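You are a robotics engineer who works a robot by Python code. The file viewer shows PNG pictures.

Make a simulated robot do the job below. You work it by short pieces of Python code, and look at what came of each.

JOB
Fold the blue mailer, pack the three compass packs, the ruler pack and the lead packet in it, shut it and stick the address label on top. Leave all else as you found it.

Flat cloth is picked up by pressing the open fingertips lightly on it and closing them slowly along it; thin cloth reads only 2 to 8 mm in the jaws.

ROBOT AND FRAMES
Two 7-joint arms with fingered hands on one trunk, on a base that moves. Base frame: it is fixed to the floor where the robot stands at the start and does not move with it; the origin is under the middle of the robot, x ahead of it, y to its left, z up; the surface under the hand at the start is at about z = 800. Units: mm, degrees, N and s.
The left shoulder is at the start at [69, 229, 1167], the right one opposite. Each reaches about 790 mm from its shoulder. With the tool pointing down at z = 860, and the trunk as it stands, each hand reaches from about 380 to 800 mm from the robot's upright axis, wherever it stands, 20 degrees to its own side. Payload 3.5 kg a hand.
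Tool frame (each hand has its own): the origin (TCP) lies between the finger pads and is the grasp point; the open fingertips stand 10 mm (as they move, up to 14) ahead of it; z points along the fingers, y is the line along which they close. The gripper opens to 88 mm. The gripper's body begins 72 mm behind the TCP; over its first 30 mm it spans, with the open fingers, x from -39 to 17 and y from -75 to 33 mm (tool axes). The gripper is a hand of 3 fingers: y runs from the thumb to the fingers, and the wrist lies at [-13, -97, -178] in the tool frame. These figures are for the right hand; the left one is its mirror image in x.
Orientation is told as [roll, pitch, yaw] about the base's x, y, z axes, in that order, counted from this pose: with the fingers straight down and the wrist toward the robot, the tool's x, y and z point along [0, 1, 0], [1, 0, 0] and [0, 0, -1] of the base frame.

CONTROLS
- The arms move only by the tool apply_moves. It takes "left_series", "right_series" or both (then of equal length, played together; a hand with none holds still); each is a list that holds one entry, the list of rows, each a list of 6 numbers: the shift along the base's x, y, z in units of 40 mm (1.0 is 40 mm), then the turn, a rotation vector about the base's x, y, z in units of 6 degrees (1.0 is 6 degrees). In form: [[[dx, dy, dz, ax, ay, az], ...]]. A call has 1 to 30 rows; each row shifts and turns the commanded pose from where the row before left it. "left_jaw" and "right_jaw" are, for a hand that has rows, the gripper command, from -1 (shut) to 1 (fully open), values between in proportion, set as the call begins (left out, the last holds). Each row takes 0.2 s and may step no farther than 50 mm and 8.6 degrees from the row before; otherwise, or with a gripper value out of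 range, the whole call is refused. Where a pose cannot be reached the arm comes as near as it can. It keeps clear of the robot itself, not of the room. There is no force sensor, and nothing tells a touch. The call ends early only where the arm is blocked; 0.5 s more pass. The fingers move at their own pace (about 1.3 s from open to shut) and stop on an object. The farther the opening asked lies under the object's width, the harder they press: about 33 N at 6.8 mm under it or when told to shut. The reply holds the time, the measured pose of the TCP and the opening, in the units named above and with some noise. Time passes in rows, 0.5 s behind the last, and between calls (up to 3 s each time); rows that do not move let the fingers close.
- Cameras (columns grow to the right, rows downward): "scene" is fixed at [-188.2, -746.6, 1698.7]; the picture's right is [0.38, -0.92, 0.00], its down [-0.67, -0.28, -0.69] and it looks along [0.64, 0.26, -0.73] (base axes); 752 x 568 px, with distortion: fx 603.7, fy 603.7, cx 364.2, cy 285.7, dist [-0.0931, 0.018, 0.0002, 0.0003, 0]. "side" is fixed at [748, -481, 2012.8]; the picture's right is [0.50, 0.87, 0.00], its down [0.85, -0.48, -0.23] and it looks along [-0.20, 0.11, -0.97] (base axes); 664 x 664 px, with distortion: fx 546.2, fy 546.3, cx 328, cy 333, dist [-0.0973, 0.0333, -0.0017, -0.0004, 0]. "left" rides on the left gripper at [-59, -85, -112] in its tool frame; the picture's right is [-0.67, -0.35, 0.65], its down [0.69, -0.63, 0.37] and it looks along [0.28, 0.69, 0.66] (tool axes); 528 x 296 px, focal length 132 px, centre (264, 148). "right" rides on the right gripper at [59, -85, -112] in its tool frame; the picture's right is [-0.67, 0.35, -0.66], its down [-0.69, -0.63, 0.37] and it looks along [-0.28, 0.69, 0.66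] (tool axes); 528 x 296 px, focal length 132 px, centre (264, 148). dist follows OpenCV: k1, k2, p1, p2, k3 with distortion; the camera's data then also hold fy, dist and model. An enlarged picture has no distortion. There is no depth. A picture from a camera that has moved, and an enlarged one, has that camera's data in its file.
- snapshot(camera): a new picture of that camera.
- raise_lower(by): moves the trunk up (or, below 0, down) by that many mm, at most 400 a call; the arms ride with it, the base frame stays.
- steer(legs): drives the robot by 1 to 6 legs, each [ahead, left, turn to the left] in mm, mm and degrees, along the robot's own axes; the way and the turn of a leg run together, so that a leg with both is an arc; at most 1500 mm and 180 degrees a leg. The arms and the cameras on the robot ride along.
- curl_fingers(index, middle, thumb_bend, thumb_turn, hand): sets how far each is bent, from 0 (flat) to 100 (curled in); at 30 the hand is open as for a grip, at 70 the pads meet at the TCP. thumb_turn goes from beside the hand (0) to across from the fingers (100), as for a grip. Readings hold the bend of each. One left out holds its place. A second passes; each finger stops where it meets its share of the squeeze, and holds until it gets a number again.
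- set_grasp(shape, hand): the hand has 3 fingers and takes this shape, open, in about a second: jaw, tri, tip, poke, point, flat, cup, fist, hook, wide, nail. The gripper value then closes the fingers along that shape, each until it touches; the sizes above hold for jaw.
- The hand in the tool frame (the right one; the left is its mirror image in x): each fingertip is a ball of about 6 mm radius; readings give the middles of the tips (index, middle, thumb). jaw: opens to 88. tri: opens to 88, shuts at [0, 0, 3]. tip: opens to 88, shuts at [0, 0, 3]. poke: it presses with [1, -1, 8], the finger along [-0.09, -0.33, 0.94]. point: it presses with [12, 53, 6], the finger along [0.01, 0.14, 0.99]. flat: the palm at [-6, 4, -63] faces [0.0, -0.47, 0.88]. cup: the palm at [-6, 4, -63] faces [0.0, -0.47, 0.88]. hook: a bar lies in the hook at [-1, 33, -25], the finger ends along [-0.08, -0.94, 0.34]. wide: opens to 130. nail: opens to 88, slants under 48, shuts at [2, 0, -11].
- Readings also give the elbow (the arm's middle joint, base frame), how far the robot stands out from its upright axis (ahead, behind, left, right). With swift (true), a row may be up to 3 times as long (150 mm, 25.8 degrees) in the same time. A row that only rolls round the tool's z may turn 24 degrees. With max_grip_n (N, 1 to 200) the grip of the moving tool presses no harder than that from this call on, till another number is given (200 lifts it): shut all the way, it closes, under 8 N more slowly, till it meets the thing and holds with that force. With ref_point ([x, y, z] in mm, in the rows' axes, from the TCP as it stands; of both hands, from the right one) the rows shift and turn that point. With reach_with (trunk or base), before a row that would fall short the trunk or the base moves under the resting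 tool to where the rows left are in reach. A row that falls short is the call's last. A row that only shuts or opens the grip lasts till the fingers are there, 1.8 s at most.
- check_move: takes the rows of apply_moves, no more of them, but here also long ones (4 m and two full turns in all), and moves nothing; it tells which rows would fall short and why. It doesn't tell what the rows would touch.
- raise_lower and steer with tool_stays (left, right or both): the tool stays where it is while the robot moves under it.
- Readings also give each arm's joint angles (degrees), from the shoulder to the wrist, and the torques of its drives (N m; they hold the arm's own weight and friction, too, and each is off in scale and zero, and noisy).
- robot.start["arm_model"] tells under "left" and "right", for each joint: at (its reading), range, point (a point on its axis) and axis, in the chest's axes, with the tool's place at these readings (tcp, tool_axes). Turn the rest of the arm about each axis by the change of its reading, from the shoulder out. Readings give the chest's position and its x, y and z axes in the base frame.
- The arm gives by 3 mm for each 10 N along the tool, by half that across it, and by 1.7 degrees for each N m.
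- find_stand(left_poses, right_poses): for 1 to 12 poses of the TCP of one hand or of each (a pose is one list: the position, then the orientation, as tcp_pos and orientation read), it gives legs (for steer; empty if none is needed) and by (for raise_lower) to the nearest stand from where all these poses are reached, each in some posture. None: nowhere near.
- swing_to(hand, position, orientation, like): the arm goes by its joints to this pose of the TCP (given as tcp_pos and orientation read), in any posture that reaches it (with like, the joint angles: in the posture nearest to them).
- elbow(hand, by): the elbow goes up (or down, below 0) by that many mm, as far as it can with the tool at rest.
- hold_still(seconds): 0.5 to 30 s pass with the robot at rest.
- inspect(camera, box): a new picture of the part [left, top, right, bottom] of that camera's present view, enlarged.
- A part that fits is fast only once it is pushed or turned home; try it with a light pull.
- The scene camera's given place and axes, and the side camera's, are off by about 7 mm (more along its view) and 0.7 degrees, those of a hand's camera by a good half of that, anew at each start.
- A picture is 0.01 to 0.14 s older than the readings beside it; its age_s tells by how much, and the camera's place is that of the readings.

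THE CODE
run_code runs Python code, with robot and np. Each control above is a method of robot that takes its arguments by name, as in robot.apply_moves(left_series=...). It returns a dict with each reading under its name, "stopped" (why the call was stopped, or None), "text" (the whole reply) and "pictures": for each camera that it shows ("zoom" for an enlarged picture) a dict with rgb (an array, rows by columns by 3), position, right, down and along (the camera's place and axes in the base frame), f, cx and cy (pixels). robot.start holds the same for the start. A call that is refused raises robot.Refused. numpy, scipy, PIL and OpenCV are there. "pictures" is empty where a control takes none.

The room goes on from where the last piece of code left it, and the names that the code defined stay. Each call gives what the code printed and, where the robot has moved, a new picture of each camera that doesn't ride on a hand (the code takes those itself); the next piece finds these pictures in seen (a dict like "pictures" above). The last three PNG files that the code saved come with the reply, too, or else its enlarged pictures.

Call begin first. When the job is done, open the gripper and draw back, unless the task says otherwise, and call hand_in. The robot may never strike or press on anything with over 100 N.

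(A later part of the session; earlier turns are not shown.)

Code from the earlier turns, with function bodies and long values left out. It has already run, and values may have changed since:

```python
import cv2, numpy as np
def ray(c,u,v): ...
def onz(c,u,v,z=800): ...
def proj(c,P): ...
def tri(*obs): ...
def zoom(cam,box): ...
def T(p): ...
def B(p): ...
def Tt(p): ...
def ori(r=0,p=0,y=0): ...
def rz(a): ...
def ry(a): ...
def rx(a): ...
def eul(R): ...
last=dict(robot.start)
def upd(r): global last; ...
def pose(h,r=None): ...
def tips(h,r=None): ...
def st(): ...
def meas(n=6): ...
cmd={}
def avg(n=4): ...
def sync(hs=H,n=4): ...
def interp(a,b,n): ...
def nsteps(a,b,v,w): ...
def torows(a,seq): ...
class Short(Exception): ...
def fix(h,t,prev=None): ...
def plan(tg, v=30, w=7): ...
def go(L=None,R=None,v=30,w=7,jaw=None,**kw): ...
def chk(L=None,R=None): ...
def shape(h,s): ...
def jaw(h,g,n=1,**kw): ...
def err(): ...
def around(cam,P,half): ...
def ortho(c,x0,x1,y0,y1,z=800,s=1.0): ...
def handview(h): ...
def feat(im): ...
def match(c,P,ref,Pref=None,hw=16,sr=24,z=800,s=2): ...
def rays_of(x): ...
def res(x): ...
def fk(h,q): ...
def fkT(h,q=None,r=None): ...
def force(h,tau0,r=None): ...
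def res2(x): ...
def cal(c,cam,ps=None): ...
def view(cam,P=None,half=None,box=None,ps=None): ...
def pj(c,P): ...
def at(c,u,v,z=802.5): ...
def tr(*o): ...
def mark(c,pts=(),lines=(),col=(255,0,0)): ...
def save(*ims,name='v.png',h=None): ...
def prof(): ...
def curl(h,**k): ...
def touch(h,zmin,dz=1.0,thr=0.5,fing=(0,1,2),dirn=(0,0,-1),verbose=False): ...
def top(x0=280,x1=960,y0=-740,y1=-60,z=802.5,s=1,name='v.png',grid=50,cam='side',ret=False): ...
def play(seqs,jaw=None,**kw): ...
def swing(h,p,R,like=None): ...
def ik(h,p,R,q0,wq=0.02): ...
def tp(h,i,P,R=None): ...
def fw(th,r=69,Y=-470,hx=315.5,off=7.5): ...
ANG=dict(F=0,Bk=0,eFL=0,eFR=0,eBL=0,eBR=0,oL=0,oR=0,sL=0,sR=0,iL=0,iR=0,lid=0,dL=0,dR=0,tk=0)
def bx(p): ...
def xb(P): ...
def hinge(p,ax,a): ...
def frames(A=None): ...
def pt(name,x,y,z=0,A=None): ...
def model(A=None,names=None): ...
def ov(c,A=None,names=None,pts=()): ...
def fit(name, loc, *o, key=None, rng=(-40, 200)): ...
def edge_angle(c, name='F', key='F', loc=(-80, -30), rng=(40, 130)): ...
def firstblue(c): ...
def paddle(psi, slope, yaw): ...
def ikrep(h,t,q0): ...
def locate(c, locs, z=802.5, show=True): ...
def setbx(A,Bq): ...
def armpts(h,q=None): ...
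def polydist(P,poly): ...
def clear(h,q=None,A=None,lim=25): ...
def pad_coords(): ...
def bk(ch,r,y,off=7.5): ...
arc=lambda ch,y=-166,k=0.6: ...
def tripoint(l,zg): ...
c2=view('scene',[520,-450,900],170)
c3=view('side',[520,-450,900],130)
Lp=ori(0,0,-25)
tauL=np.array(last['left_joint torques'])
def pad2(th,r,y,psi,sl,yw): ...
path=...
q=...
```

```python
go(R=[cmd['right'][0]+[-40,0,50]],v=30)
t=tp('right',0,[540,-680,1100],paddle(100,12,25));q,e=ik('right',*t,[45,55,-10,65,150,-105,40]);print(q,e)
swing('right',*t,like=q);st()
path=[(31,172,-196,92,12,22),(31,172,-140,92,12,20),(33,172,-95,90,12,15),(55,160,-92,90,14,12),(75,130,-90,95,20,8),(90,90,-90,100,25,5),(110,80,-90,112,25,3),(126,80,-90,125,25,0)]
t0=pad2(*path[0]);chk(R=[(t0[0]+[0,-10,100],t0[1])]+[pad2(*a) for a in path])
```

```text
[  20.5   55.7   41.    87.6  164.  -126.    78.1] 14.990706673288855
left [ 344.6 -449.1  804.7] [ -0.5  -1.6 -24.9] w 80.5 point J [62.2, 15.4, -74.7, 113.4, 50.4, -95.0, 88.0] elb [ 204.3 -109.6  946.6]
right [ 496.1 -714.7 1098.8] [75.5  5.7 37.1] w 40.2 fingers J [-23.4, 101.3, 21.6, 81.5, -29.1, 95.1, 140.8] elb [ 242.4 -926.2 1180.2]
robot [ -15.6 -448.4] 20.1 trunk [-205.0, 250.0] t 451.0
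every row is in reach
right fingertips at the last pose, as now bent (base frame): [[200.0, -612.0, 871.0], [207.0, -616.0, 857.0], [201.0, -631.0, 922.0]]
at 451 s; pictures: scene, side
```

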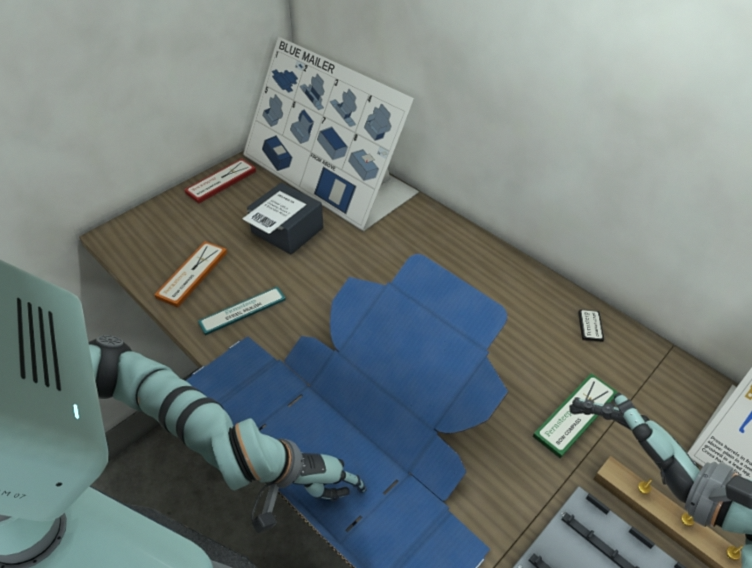

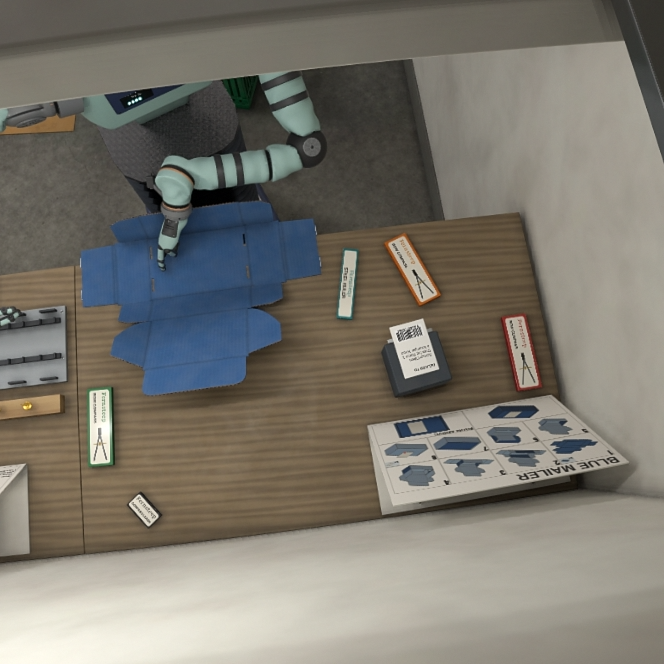

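```python
go(R=[(t0[0]+[0,-10,100],t0[1])],v=30);clear('right')
go(R=[t0],v=14);clear('right');print(tips('right')[0])
go(R=[pad2(*a) for a in path[1:3]],v=9);clear('right');print(tips('right'))
c1=view('scene',[560,-520,900],130)
def blend(a,b,n): return [pad2(*(np.array(a)+(np.array(b)-np.array(a))*k/n)) for k in range(1,n+1)]
go(R=blend(path[2],path[3],7)+blend(path[3],path[4],8),v=10);print(force('left',tauL))
c2=view('scene',[500,-470,900],150);save(c1,ov(c2,dict(Bk=70,lid=8)),h=450)
```

```text
right clear []
right clear [(15, 'flange', 'rack'), (17, 'wrist', 'rack')]
[ 611.1 -593.7  881.8]
right clear [(23, 'wrist', 'rack')]
[[ 607.  -492.9  889.2]
 [ 606.1 -491.8  874.6]
 [ 627.6 -530.2  922.9]]
[ 4.1 -1.6 12.8]
at 462 s; pictures: scene, side, v.png
```

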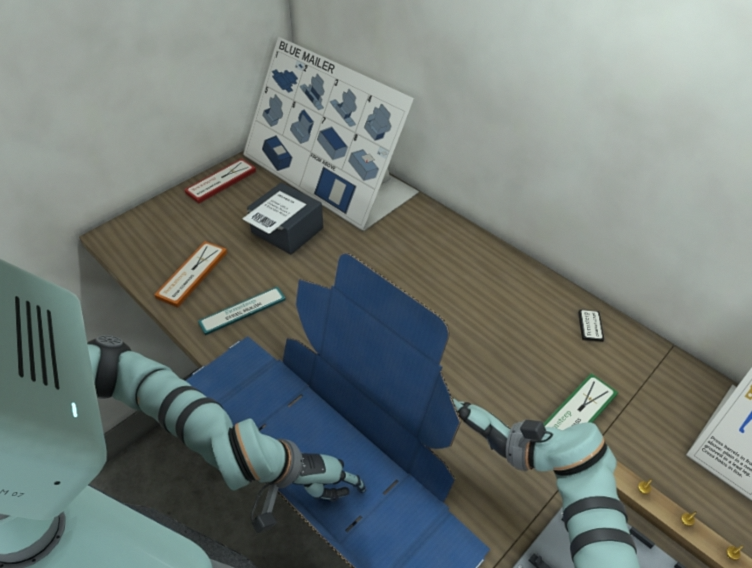

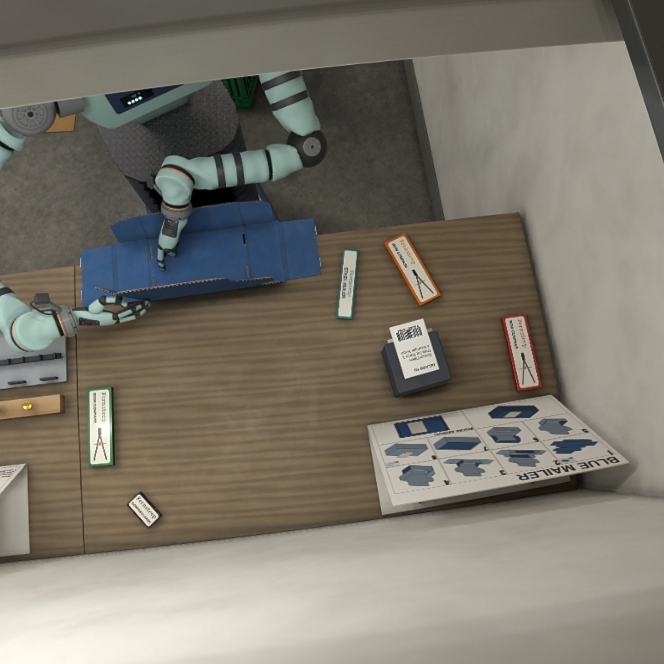

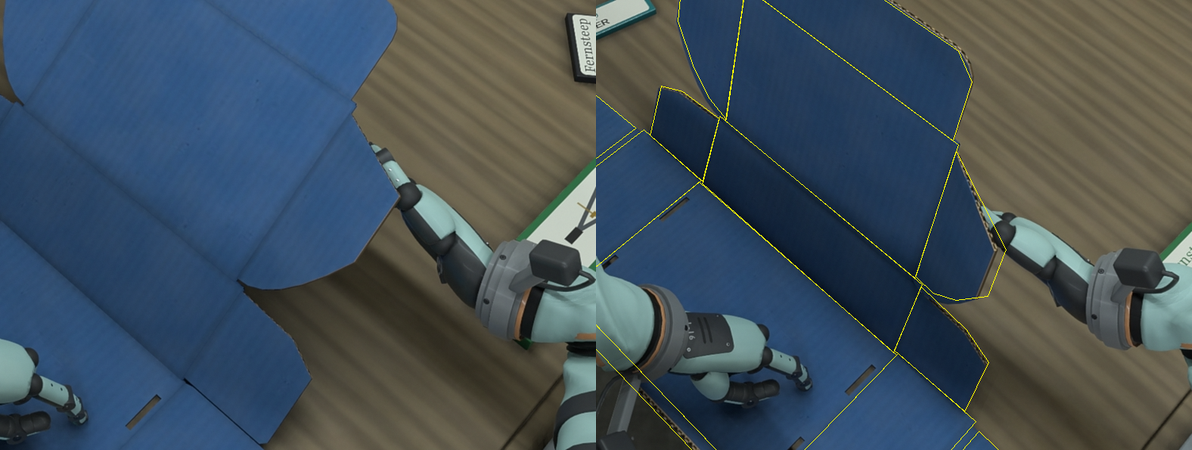

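```python
go(R=blend(path[4],path[5],8)+blend(path[5],path[6],6),v=8);print(force('left',tauL),tips('left')[0])
pe=(123,80,-90,123,25,0)
go(R=blend(path[6],pe,5),v=6);print(force('left',tauL),tips('left')[0],tips('right')[:2])
c1=view('scene',[400,-430,900],170);c2=view('side',[400,-430,900],130);save(ov(c2,dict(Bk=123,lid=4)),ov(c1,dict(Bk=123,lid=4)),h=450,name='a.png')
go(R=blend(pe,(66,84,-90,105,25,5),10),v=12)
c1=view('scene',[450,-430,900],170);c2=view('side',[450,-430,900],130);save(ov(c2,dict(Bk=85,lid=0)),ov(c1,dict(Bk=85,lid=0)),h=500,name='b.png')
```

```text
[ 3.7 -1.3 14.3] [ 386.6 -483.3  805.6]
[ 2.5 -0.5 14.3] [ 387.9 -482.9  806. ] [[ 425.6 -484.3  874.5]
 [ 433.5 -488.6  861.7]]
at 470 s; pictures: scene, side, a.png, b.png
```

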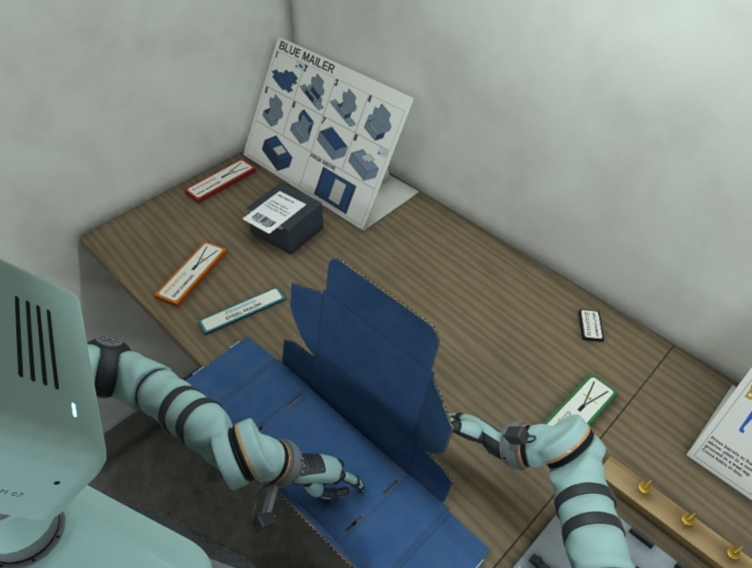

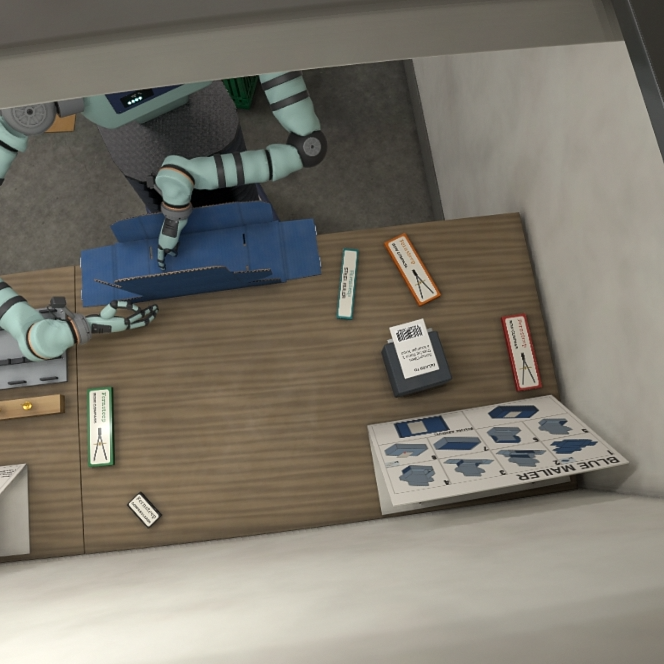

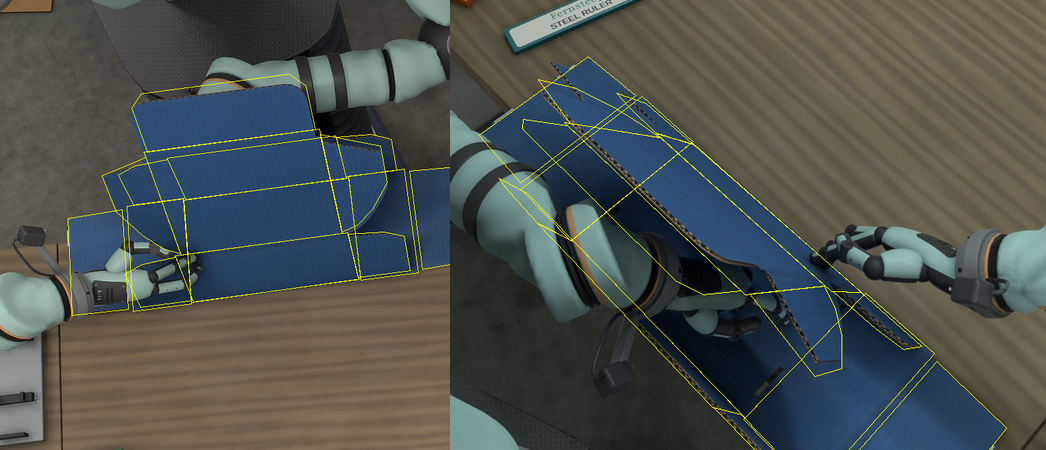

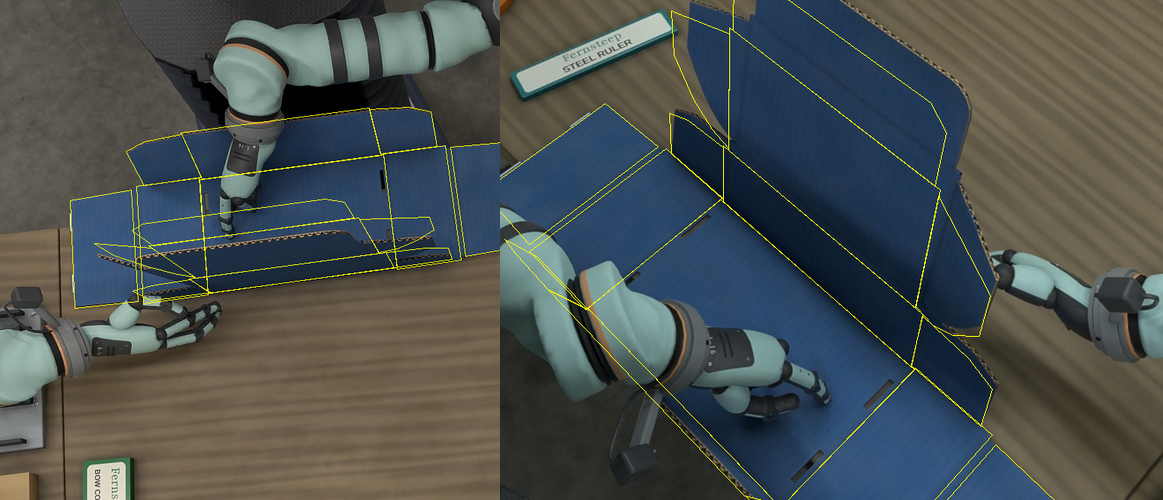

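```python
from scipy.ndimage import map_coordinates, gaussian_filter
def edgemap(c):
    im=np.log(c['rgb'].astype(float)+12);g=np.stack([gaussian_filter(im[...,k],1.0) for k in range(3)],-1)
    return np.gradient(g,axis=1),np.gradient(g,axis=0)
def escore(cs,segs):
    tot=0;n=0
    for c in cs:
        if '_e' not in c: c['_e']=edgemap(c)
        gx,gy=c['_e']
        for a,b in segs:
            k=max(3,int(np.linalg.norm(b-a)/3));uv=pj(c,a+(b-a)*np.linspace(.05,.95,k)[:,None]);d=uv[-1]-uv[0];d/=np.linalg.norm(d)+1e-9
            v=0
            for ch in range(3):
                v=v+(map_coordinates(gx[...,ch],[uv[:,1],uv[:,0]],order=1)*d[1]-map_coordinates(gy[...,ch],[uv[:,1],uv[:,0]],order=1)*d[0])**2
            tot+=np.minimum(np.sqrt(v),.2).sum();n+=k
    return tot/n
def scan(cs,key,names,lo,hi,step=.5,upd_=True):
    r=[]
    for a in np.arange(lo,hi,step):
        segs=[(P[i],P[i+1]) for P in model({key:a},names) for i in range(len(P)-1)];r.append((escore(cs,segs),a))
    s=np.array(r);b=s[s[:,0].argmax()];print(key,b[1],'score %.3f mean %.3f'%(b[0],s[:,0].mean()))
    if upd_:ANG[key]=float(b[1])
def look(P=None,hs=130,hc=170,name='v.png',h=500,scans=(),A=None,ovl=True):
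    P=bx([80,0,70]) if P is None else P
    c2=view('side',P,hs);c1=view('scene',P,hc)
    for s in scans: scan([c1,c2],*s)
    save(*( (ov(c2,A),ov(c1,A)) if ovl else (c2,c1)),h=h,name=name);return c2,c1
ANG.update(lid=0,dR=22);scan([c1,c2],'Bk',['Bk','eBL','eBR'],70,100)
go(R=blend((66,84,-90,105,25,5),(115,80,-90,118,25,0),8),v=12)
pe=(130,78,-90,128,25,0)
go(R=blend((115,80,-90,118,25,0),pe,6),v=6);print(force('left',tauL),tips('left')[0])
go(R=blend(pe,(70,84,-90,105,25,5),10),v=12)
c2,c1=look(scans=[('Bk',['Bk','eBL','eBR'],70,100),('lid',['lid','dL','tk'],-15,15),('dR',['dR'],0,50),('F',['F','eFL','eFR'],50,100)])
```

```text
Bk 70.0 score 0.121 mean 0.083
[ 3.4 -2.1 13.5] [ 386.5 -483.9  806.4]
Bk 70.0 score 0.116 mean 0.073
lid 1.0 score 0.099 mean 0.040
dR 5.5 score 0.087 mean 0.063
F 71.0 score 0.094 mean 0.060
at 476 s; pictures: scene, side, v.png
```

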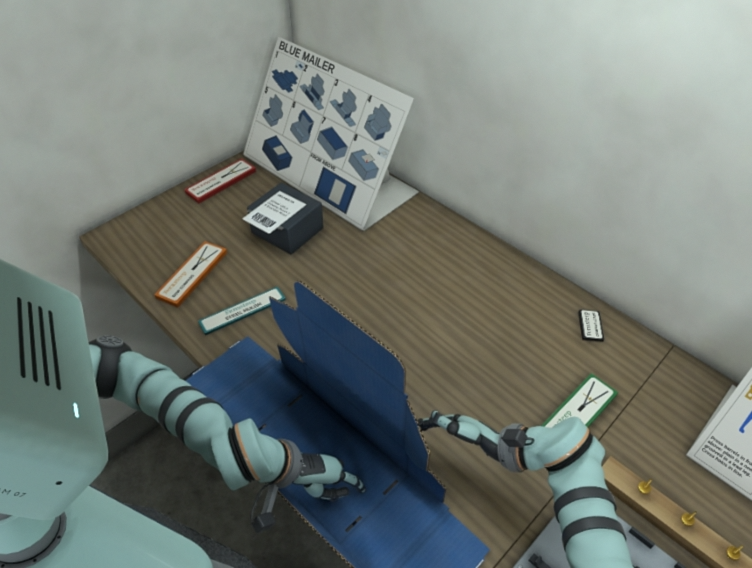

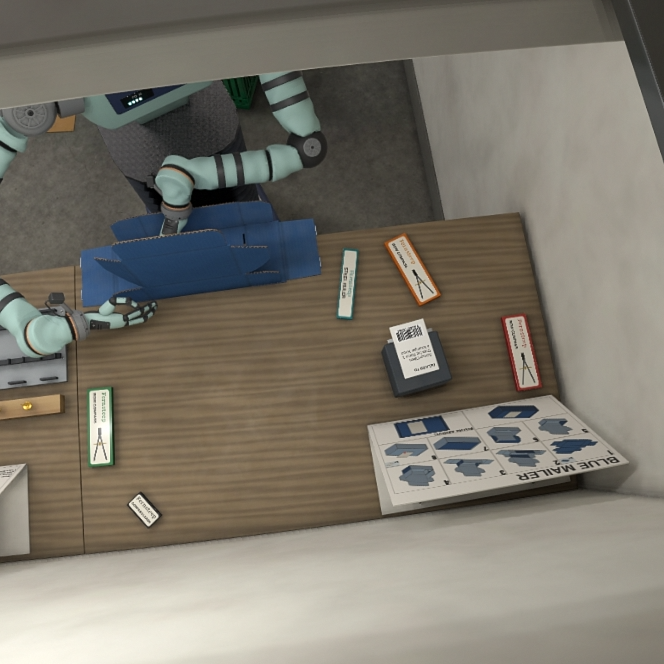

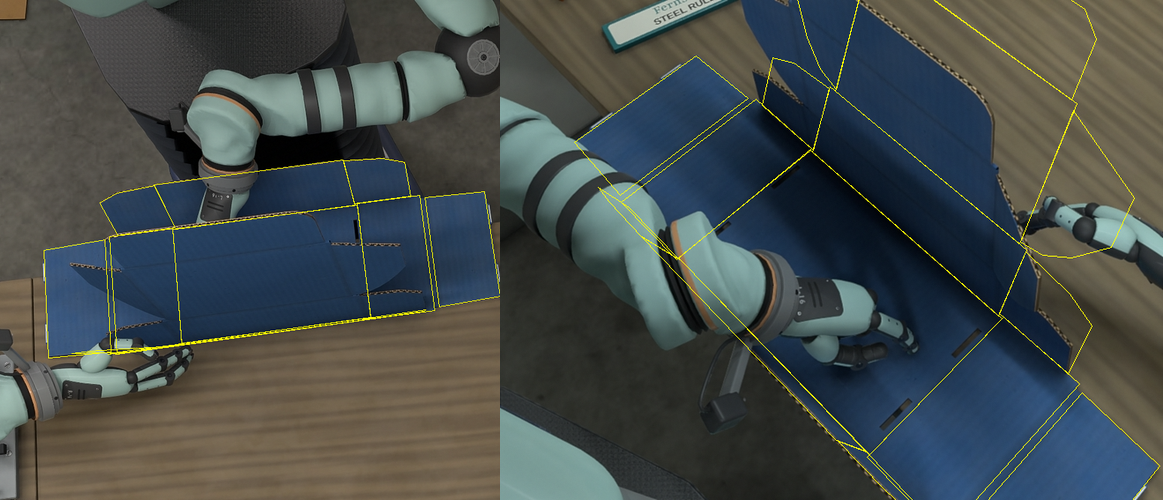

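```python
ANG.update(lid=0,dR=22)
def scan(cs,key,names,lo,hi,step=.5,upd_=True):
    r=[]
    for a in np.arange(lo,hi,step):
        segs=[(P[i],P[i+1]) for P in model({key:a},names) for i in range(len(P)-1) if max(P[i][2],P[i+1][2])>812];r.append((escore(cs,segs),a))
    s=np.array(r);b=s[s[:,0].argmax()];print(key,b[1],'score %.3f mean %.3f'%(b[0],s[:,0].mean()))
    if upd_:ANG[key]=float(b[1])
for i in range(3):
    c2=view('side',bx([100,0,150]),130);scan([c2],'Bk',['tk','dL','eBL'],85,110)
    upd(robot.hold_still(seconds=4))
c2,c1=look(P=bx([100,0,120]),hc=200)
```

```text
Bk 92.0 score 0.091 mean 0.032
Bk 92.0 score 0.091 mean 0.032
Bk 92.0 score 0.091 mean 0.032
at 488 s; pictures: scene, side, v.png
```

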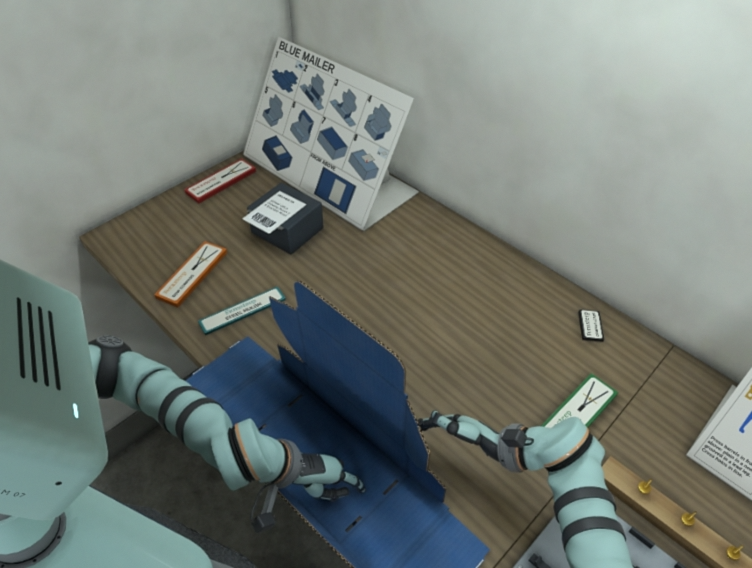

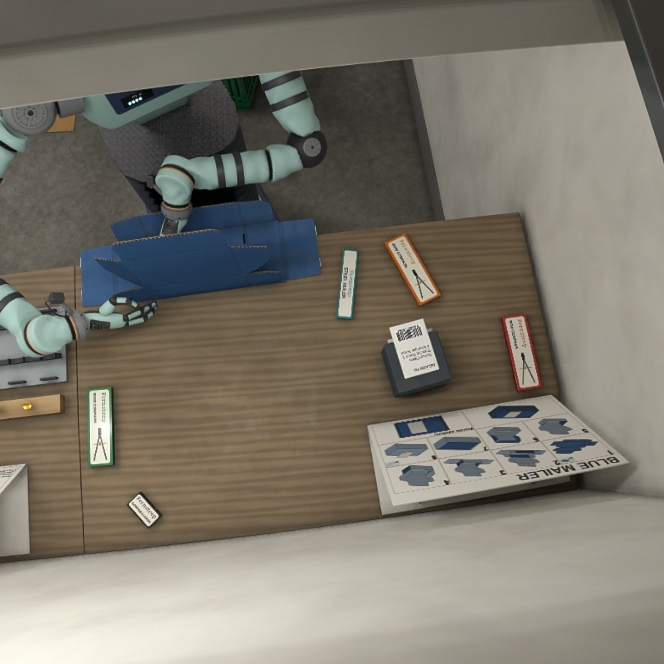

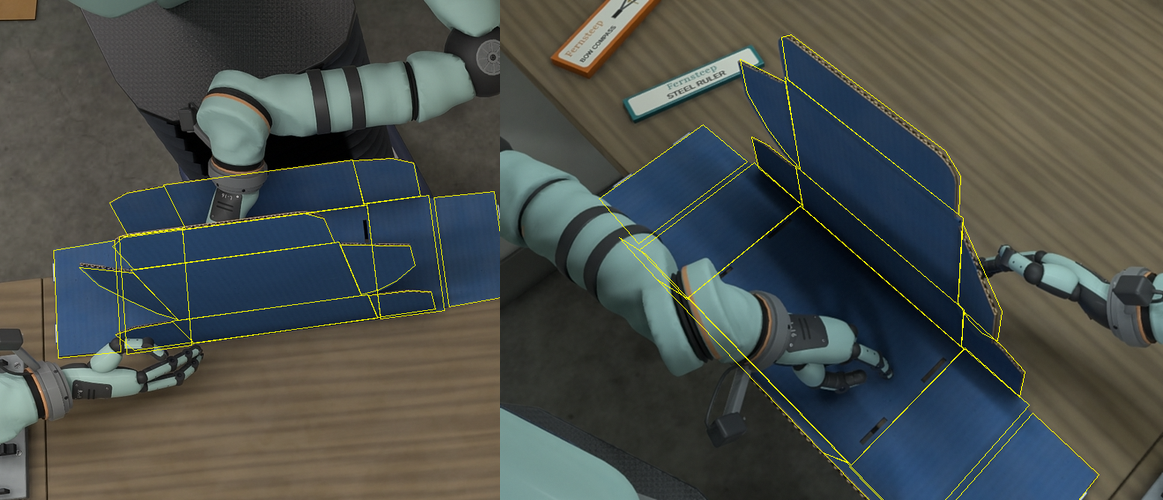

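```python
go(R=[cmd['right'][0]+[10,-110,15]],v=20)
curl('right',index=5,middle=5);upd(robot.hold_still(seconds=1.2));pad_coords()
def pad3(ch,y,r=178,psi=None): return tp('right',0,bk(ch,r,y,off=-7.5),paddle(psi or max(95,ch+15),15,25))
W=[tp('right',0,[500,-620,975],paddle(105,15,25)),pad3(106,-215),pad3(106,-160)]
chk(R=W+[pad3(c,-158) for c in(90,70,50,35)])
go(R=W[:2],v=25);clear('right');go(R=W[2:],v=12)
go(R=[pad3(c,-158) for c in range(103,45,-3)],v=10);clear('right');print(tips('right')[0])
A0=dict(ANG)
c2,c1=look(P=bx([170,0,100]),scans=[('Bk',['eBL','eBR'],35,80),('lid',['dL','tk'],-25,10),('dR',['dR'],-40,30)],name='a.png',h=450)
go(R=[pad3(c,-158) for c in range(52,108,6)],v=18)
ANG.update(A0)
c2,c1=look(P=bx([120,0,120]),scans=[('Bk',['tk','dL','eBL'],70,100),('dR',['dR'],-20,40)],hc=200,h=450)
```

```text
[6.0, 5.0, 100.0, 13.0] [[9.0, 85.0, 8.0], [-9.0, 94.0, 8.0], [28.0, 35.0, 5.0]]
every row is in reach
right fingertips at the last pose, as now bent (base frame): [[344.0, -742.0, 909.0], [347.0, -740.0, 889.0], [312.0, -772.0, 941.0]]
right clear []
right clear []
[ 576.7 -557.3  934.6]
Bk 36.0 score 0.119 mean 0.045
lid -3.5 score 0.111 mean 0.036
dR 13.5 score 0.108 mean 0.057
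Bk 71.5 score 0.037 mean 0.018
dR 3.0 score 0.052 mean 0.020
at 505 s; pictures: scene, side, a.png, v.png
```

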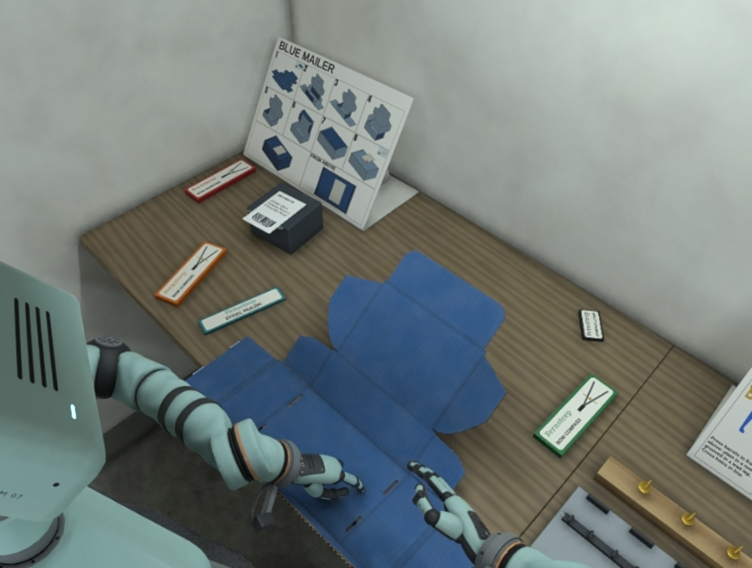

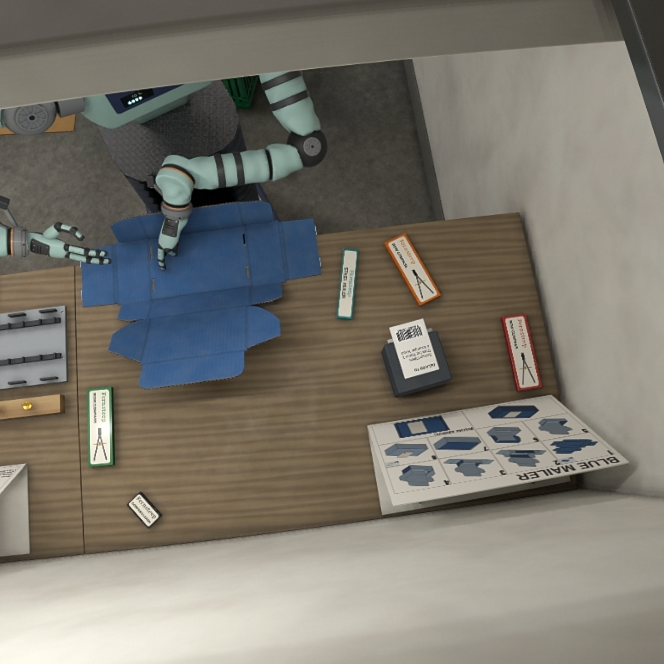

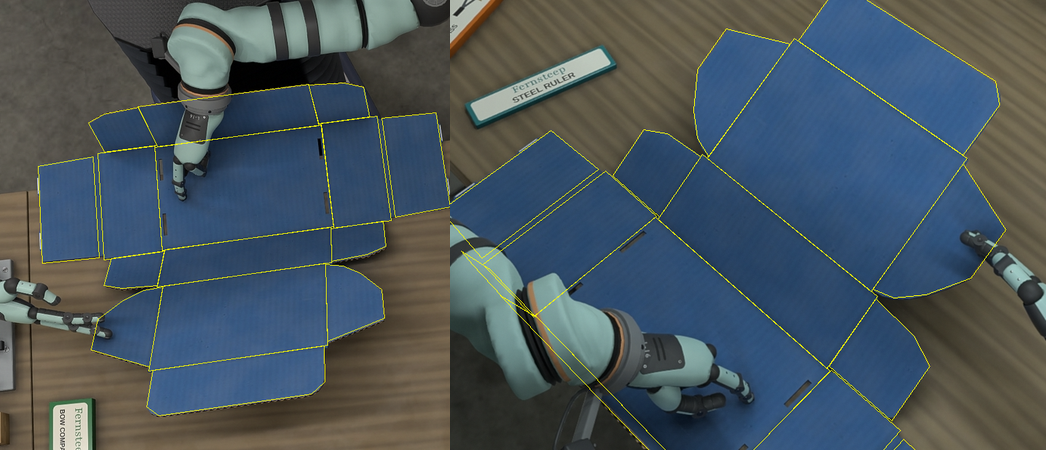

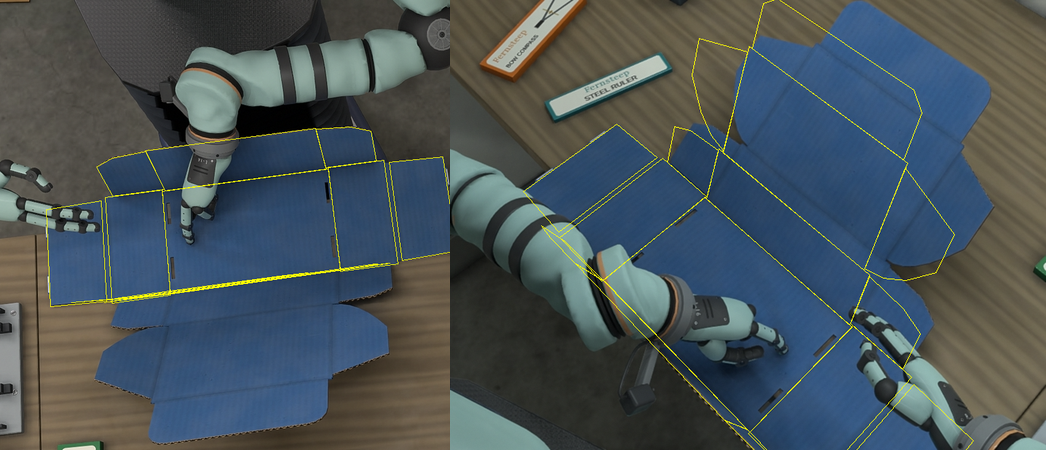

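```python
ANG.update(Bk=39,lid=-3,dR=14)
go(R=[tp('right',0,[480,-620,985],paddle(105,15,25))],v=25)
curl('right',index=24,middle=24);upd(robot.hold_still(seconds=1.2));pad_coords()
path=[(32,172,-198,92,12,22),(32,172,-140,92,12,20),(34,172,-95,90,12,15),(55,160,-92,90,14,12),(75,130,-90,95,20,8),(90,90,-90,100,25,5),(110,80,-90,112,25,3),(127,78,-90,126,25,0)]
t0=pad2(*path[0])
go(R=[(t0[0]+[0,-15,100],t0[1])],v=25);go(R=[t0],v=14)
go(R=[pad2(*a) for a in path[1:3]],v=9)
go(R=blend(path[2],path[3],7)+blend(path[3],path[4],8),v=10);print(force('left',tauL))
go(R=blend(path[4],path[5],8)+blend(path[5],path[6],6),v=8);print(force('left',tauL),tips('left')[0])
go(R=blend(path[6],path[7],6),v=6)
ANG.update(lid=0)
c2=view('side',bx([50,0,150]),150);scan([c2],'Bk',['eBL','eBR'],110,140)
go(R=blend(path[7],(70,84,-90,105,25,5),14),v=8)
c2,c1=look(P=bx([120,0,120]),scans=[('Bk',['tk','dL','eBL'],70,105),('lid',['tk','dL'],-8,8),('dR',['dR'],-20,40)],hc=200,h=450)
```

```text
[26.0, 24.0, 100.0, 23.0] [[6.0, 73.0, 32.0], [-9.0, 79.0, 32.0], [28.0, 35.0, 5.0]]
[ 1.8 -1.3 14.4]
[ 2.7 -2.3 13.9] [ 385.4 -481.2  807.5]
Bk 126.5 score 0.089 mean 0.066
Bk 81.0 score 0.106 mean 0.038
lid 0.0 score 0.102 mean 0.039
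dR 21.5 score 0.110 mean 0.051
at 528 s; pictures: scene, side, v.png
```

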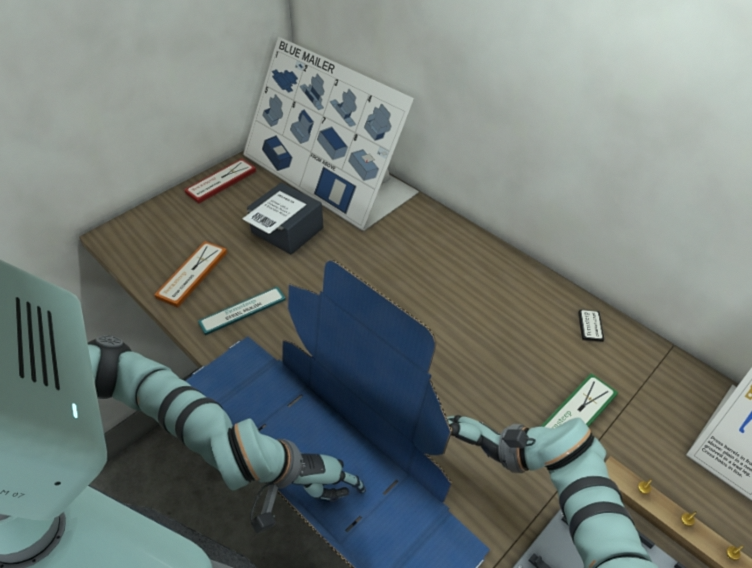

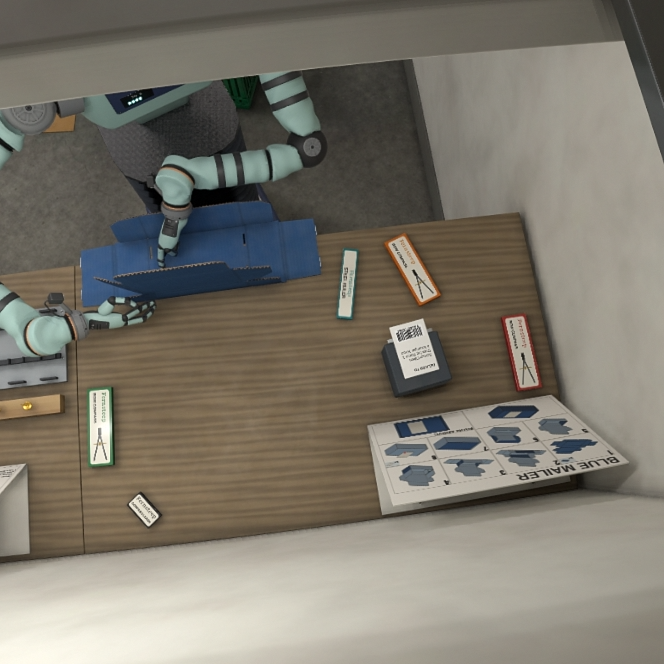

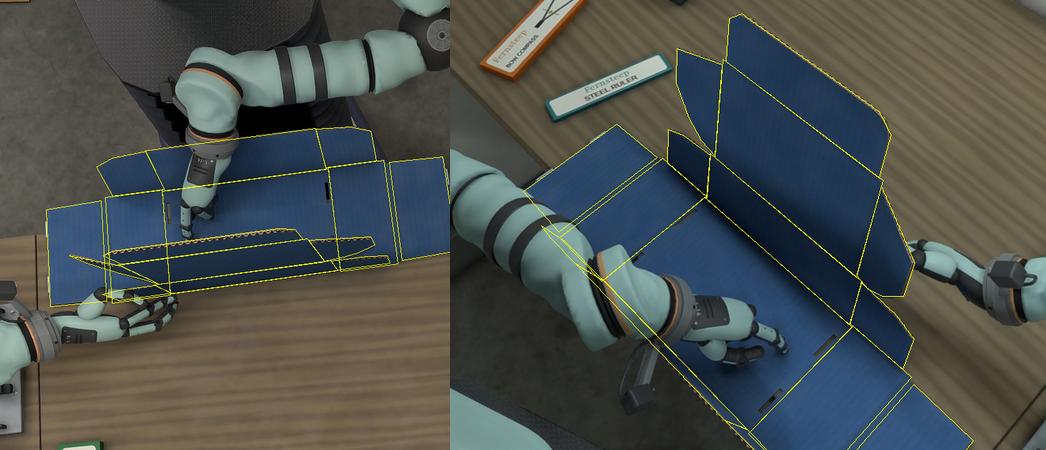

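```python
def backover(th):
    a=(70,84,-90,105,25,5);b=(115,80,-90,118,25,0);pe=(th,78,-90,128,25,0)
    go(R=blend(a,b,8),v=12);go(R=blend(b,pe,6),v=6)
    c2=view('side',bx([50,0,150]),150);scan([c2],'Bk',['eBL','eBR'],110,145);scan([c2],'lid',['tk','dL'],-20,10,upd_=False)
    go(R=blend(pe,a,14),v=8)
    c2=view('side',bx([120,0,150]),130);c1=view('scene',bx([120,0,150]),200);scan([c2,c1],'Bk',['tk','dL','eBL'],70,105)
backover(129.5)
if ANG['Bk']<85: backover(132)
```

```text
Bk 126.0 score 0.092 mean 0.065
lid 2.0 score 0.117 mean 0.049
Bk 71.0 score 0.102 mean 0.036
Bk 130.0 score 0.088 mean 0.065
lid -3.5 score 0.116 mean 0.053
Bk 71.0 score 0.098 mean 0.034
at 542 s; pictures: scene, side, 631_zoom.png, 633_zoom.png, 634_zoom.png
```

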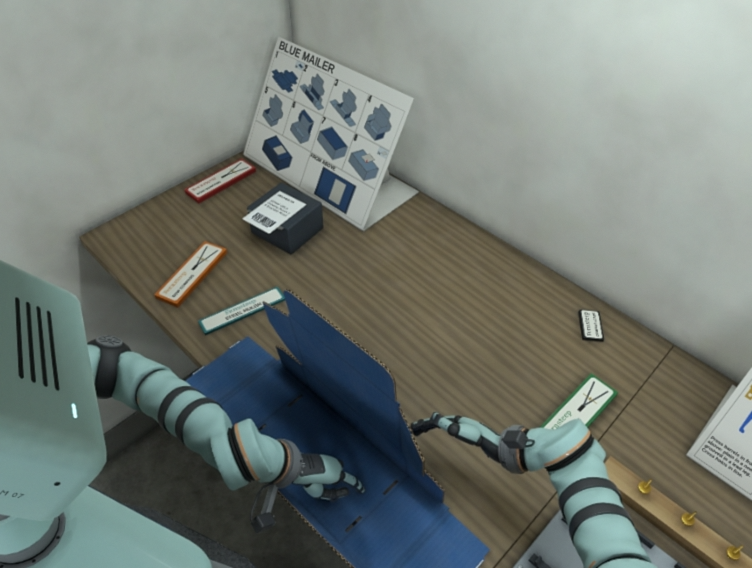

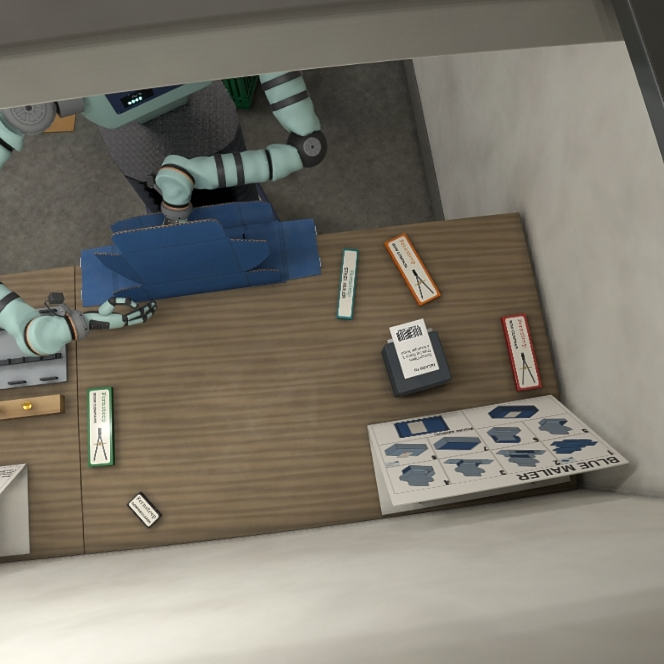

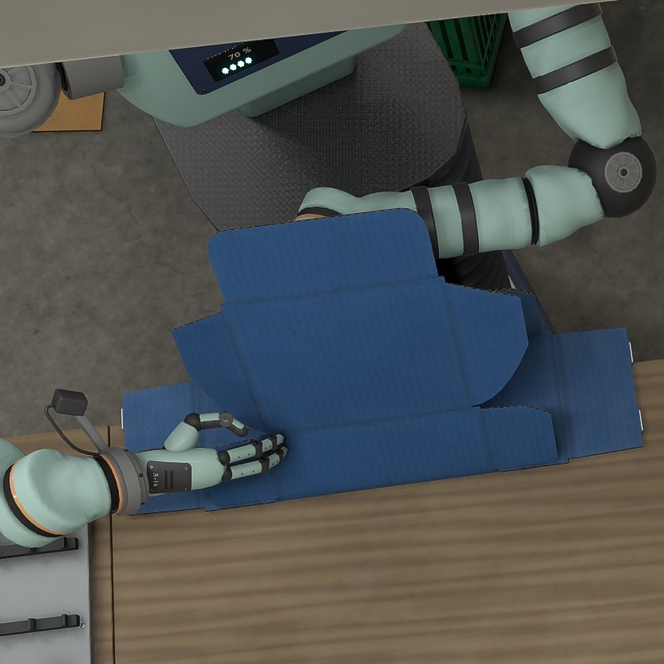

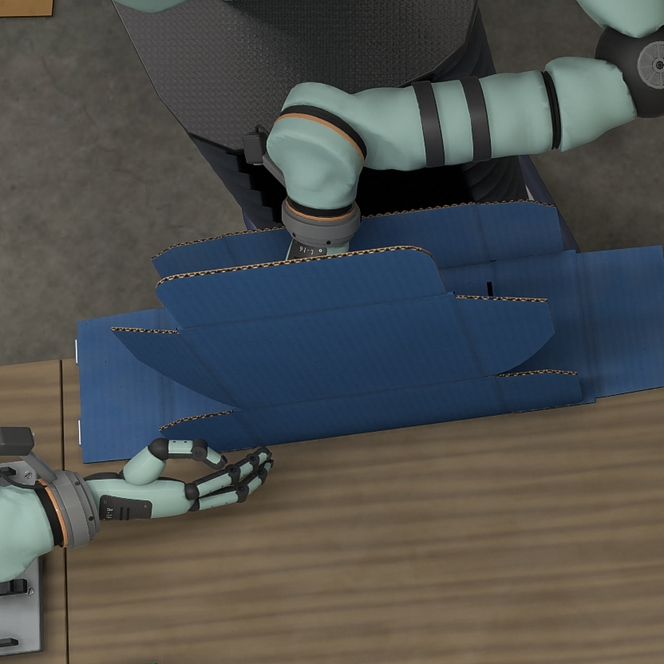

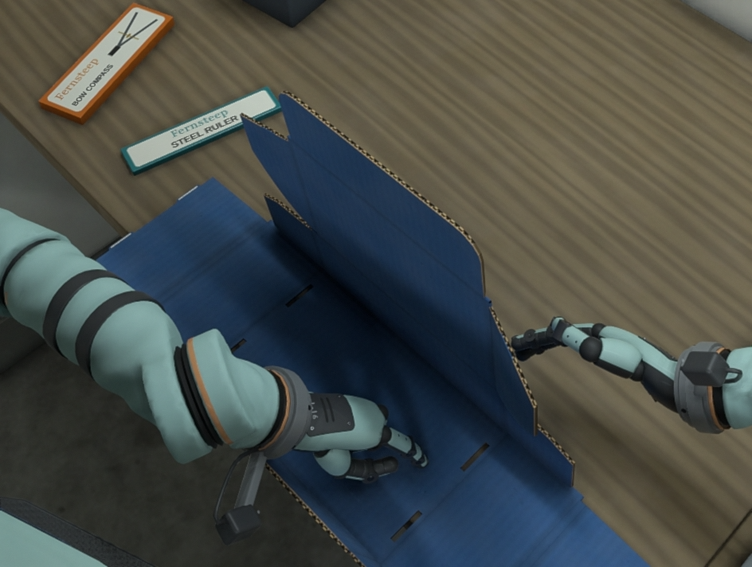

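```python
def mback(lo=78,hi=105):
    c2=view('side',bx([120,0,150]),130);c1=view('scene',bx([120,0,150]),200);scan([c2,c1],'Bk',['tk','dL','eBL'],lo,hi);return c2,c1
ANG['lid']=0;mback()
go(R=[cmd['right'][0]+[10,-110,15]],v=20)
curl('right',index=5,middle=5);upd(robot.hold_still(seconds=1.2))
go(R=[tp('right',0,[500,-625,975],paddle(105,15,25)),pad3(113,-218)],v=25);go(R=[pad3(113,-160)],v=12)
for ch in np.arange(106,92,-1.5):
    go(R=[pad3(ch,-158)],v=3);print(ch,end=' ');mback()
    if ANG['Bk']<=87: break
go(R=[pad3(112,-158)],v=6);c2,c1=mback();save(ov(c2),ov(c1),h=420)
```

```text
Bk 96.5 score 0.093 mean 0.034
106.0 Bk 94.5 score 0.100 mean 0.035
104.5 Bk 93.0 score 0.099 mean 0.035
103.0 Bk 91.5 score 0.099 mean 0.035
101.5 Bk 90.0 score 0.097 mean 0.035
100.0 Bk 89.0 score 0.099 mean 0.034
98.5 Bk 87.5 score 0.101 mean 0.034
97.0 Bk 86.0 score 0.101 mean 0.035
Bk 86.0 score 0.102 mean 0.035
at 559 s; pictures: scene, side, v.png
```

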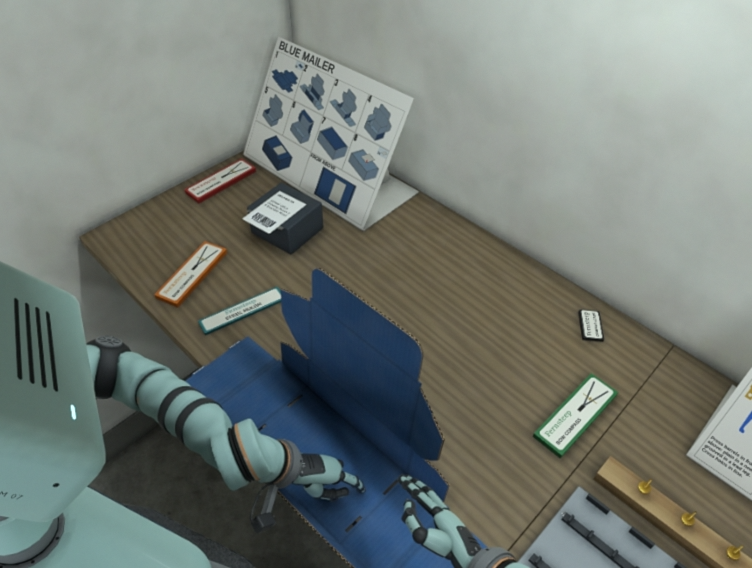

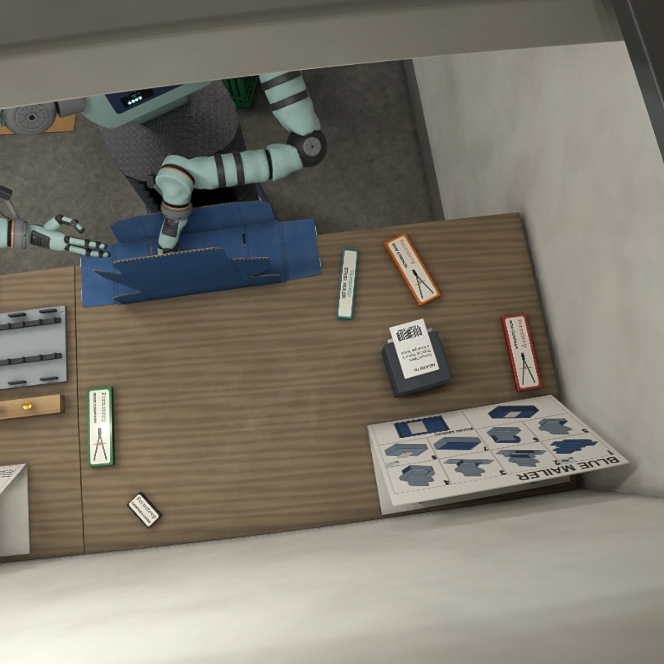

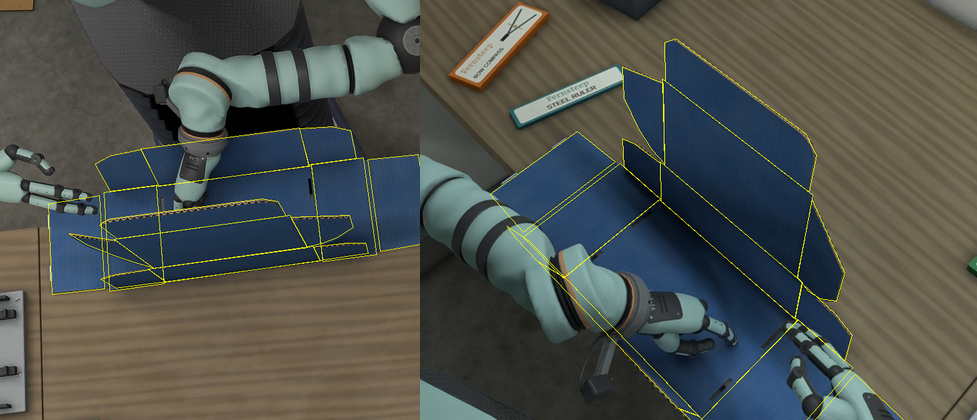

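```python
go(R=[tp('right',0,[400,-640,985],paddle(105,15,25))],L=[cmd['left'][0]+[0,0,15]],v=15)
go(L=[cmd['left'][0]+[0,0,100],tp('left',0,[370,-300,940],ori(0,0,-50))],v=25)
upd(robot.steer(legs=[[0,0,-20],[-150,50,0]]));sync(n=1);st()
shape('right','point')
QG=[57,60,-47,110,75,-90,80]
t=tp('right',0,[270,-640,990],ori(0,-10,20));q,e=ik('right',*t,QG);print(q,e)
swing('right',*t,like=q);st()
```

```text
left [ 239.7 -339.9  940.1] [ -0.1  -0.1 -70.5] w 80.5 point J [58.2, 49.8, -39.5, 126.7, 99.1, -89.0, 33.6] elb [ 137.8   13.8 1018.4]
right [  81.2 -735.1  979. ] [69.8  6.5 17.5] w 41.1 fingers J [16.5, 130.1, -66.7, 123.4, 5.6, 77.4, 88.6] elb [ -84.3 -885.1 1294.6]
robot [-162.5 -398.8] -0.1 trunk [-205.0, 249.0] t 567.4
[-16.  100.   25.1 144.   75.8 -52.4  63.5] 0.31577224625862904
left [ 240.  -339.8  939.9] [ -0.2   0.  -70.4] w 80.5 point J [57.9, 49.7, -39.5, 126.5, 98.9, -88.9, 33.3] elb [ 135.    12.3 1018.5]
right [ 223.4 -669.6  979. ] [ 0.1 -9.8 20. ] w 80.7 point J [-18.2, 101.4, 26.4, 144.1, 74.4, -51.3, 64.8] elb [ -85.4 -936.6 1185.2]
robot [-162.5 -398.8] -0.2 trunk [-205.0, 249.0] t 570.9
at 571 s; pictures: scene, side
```

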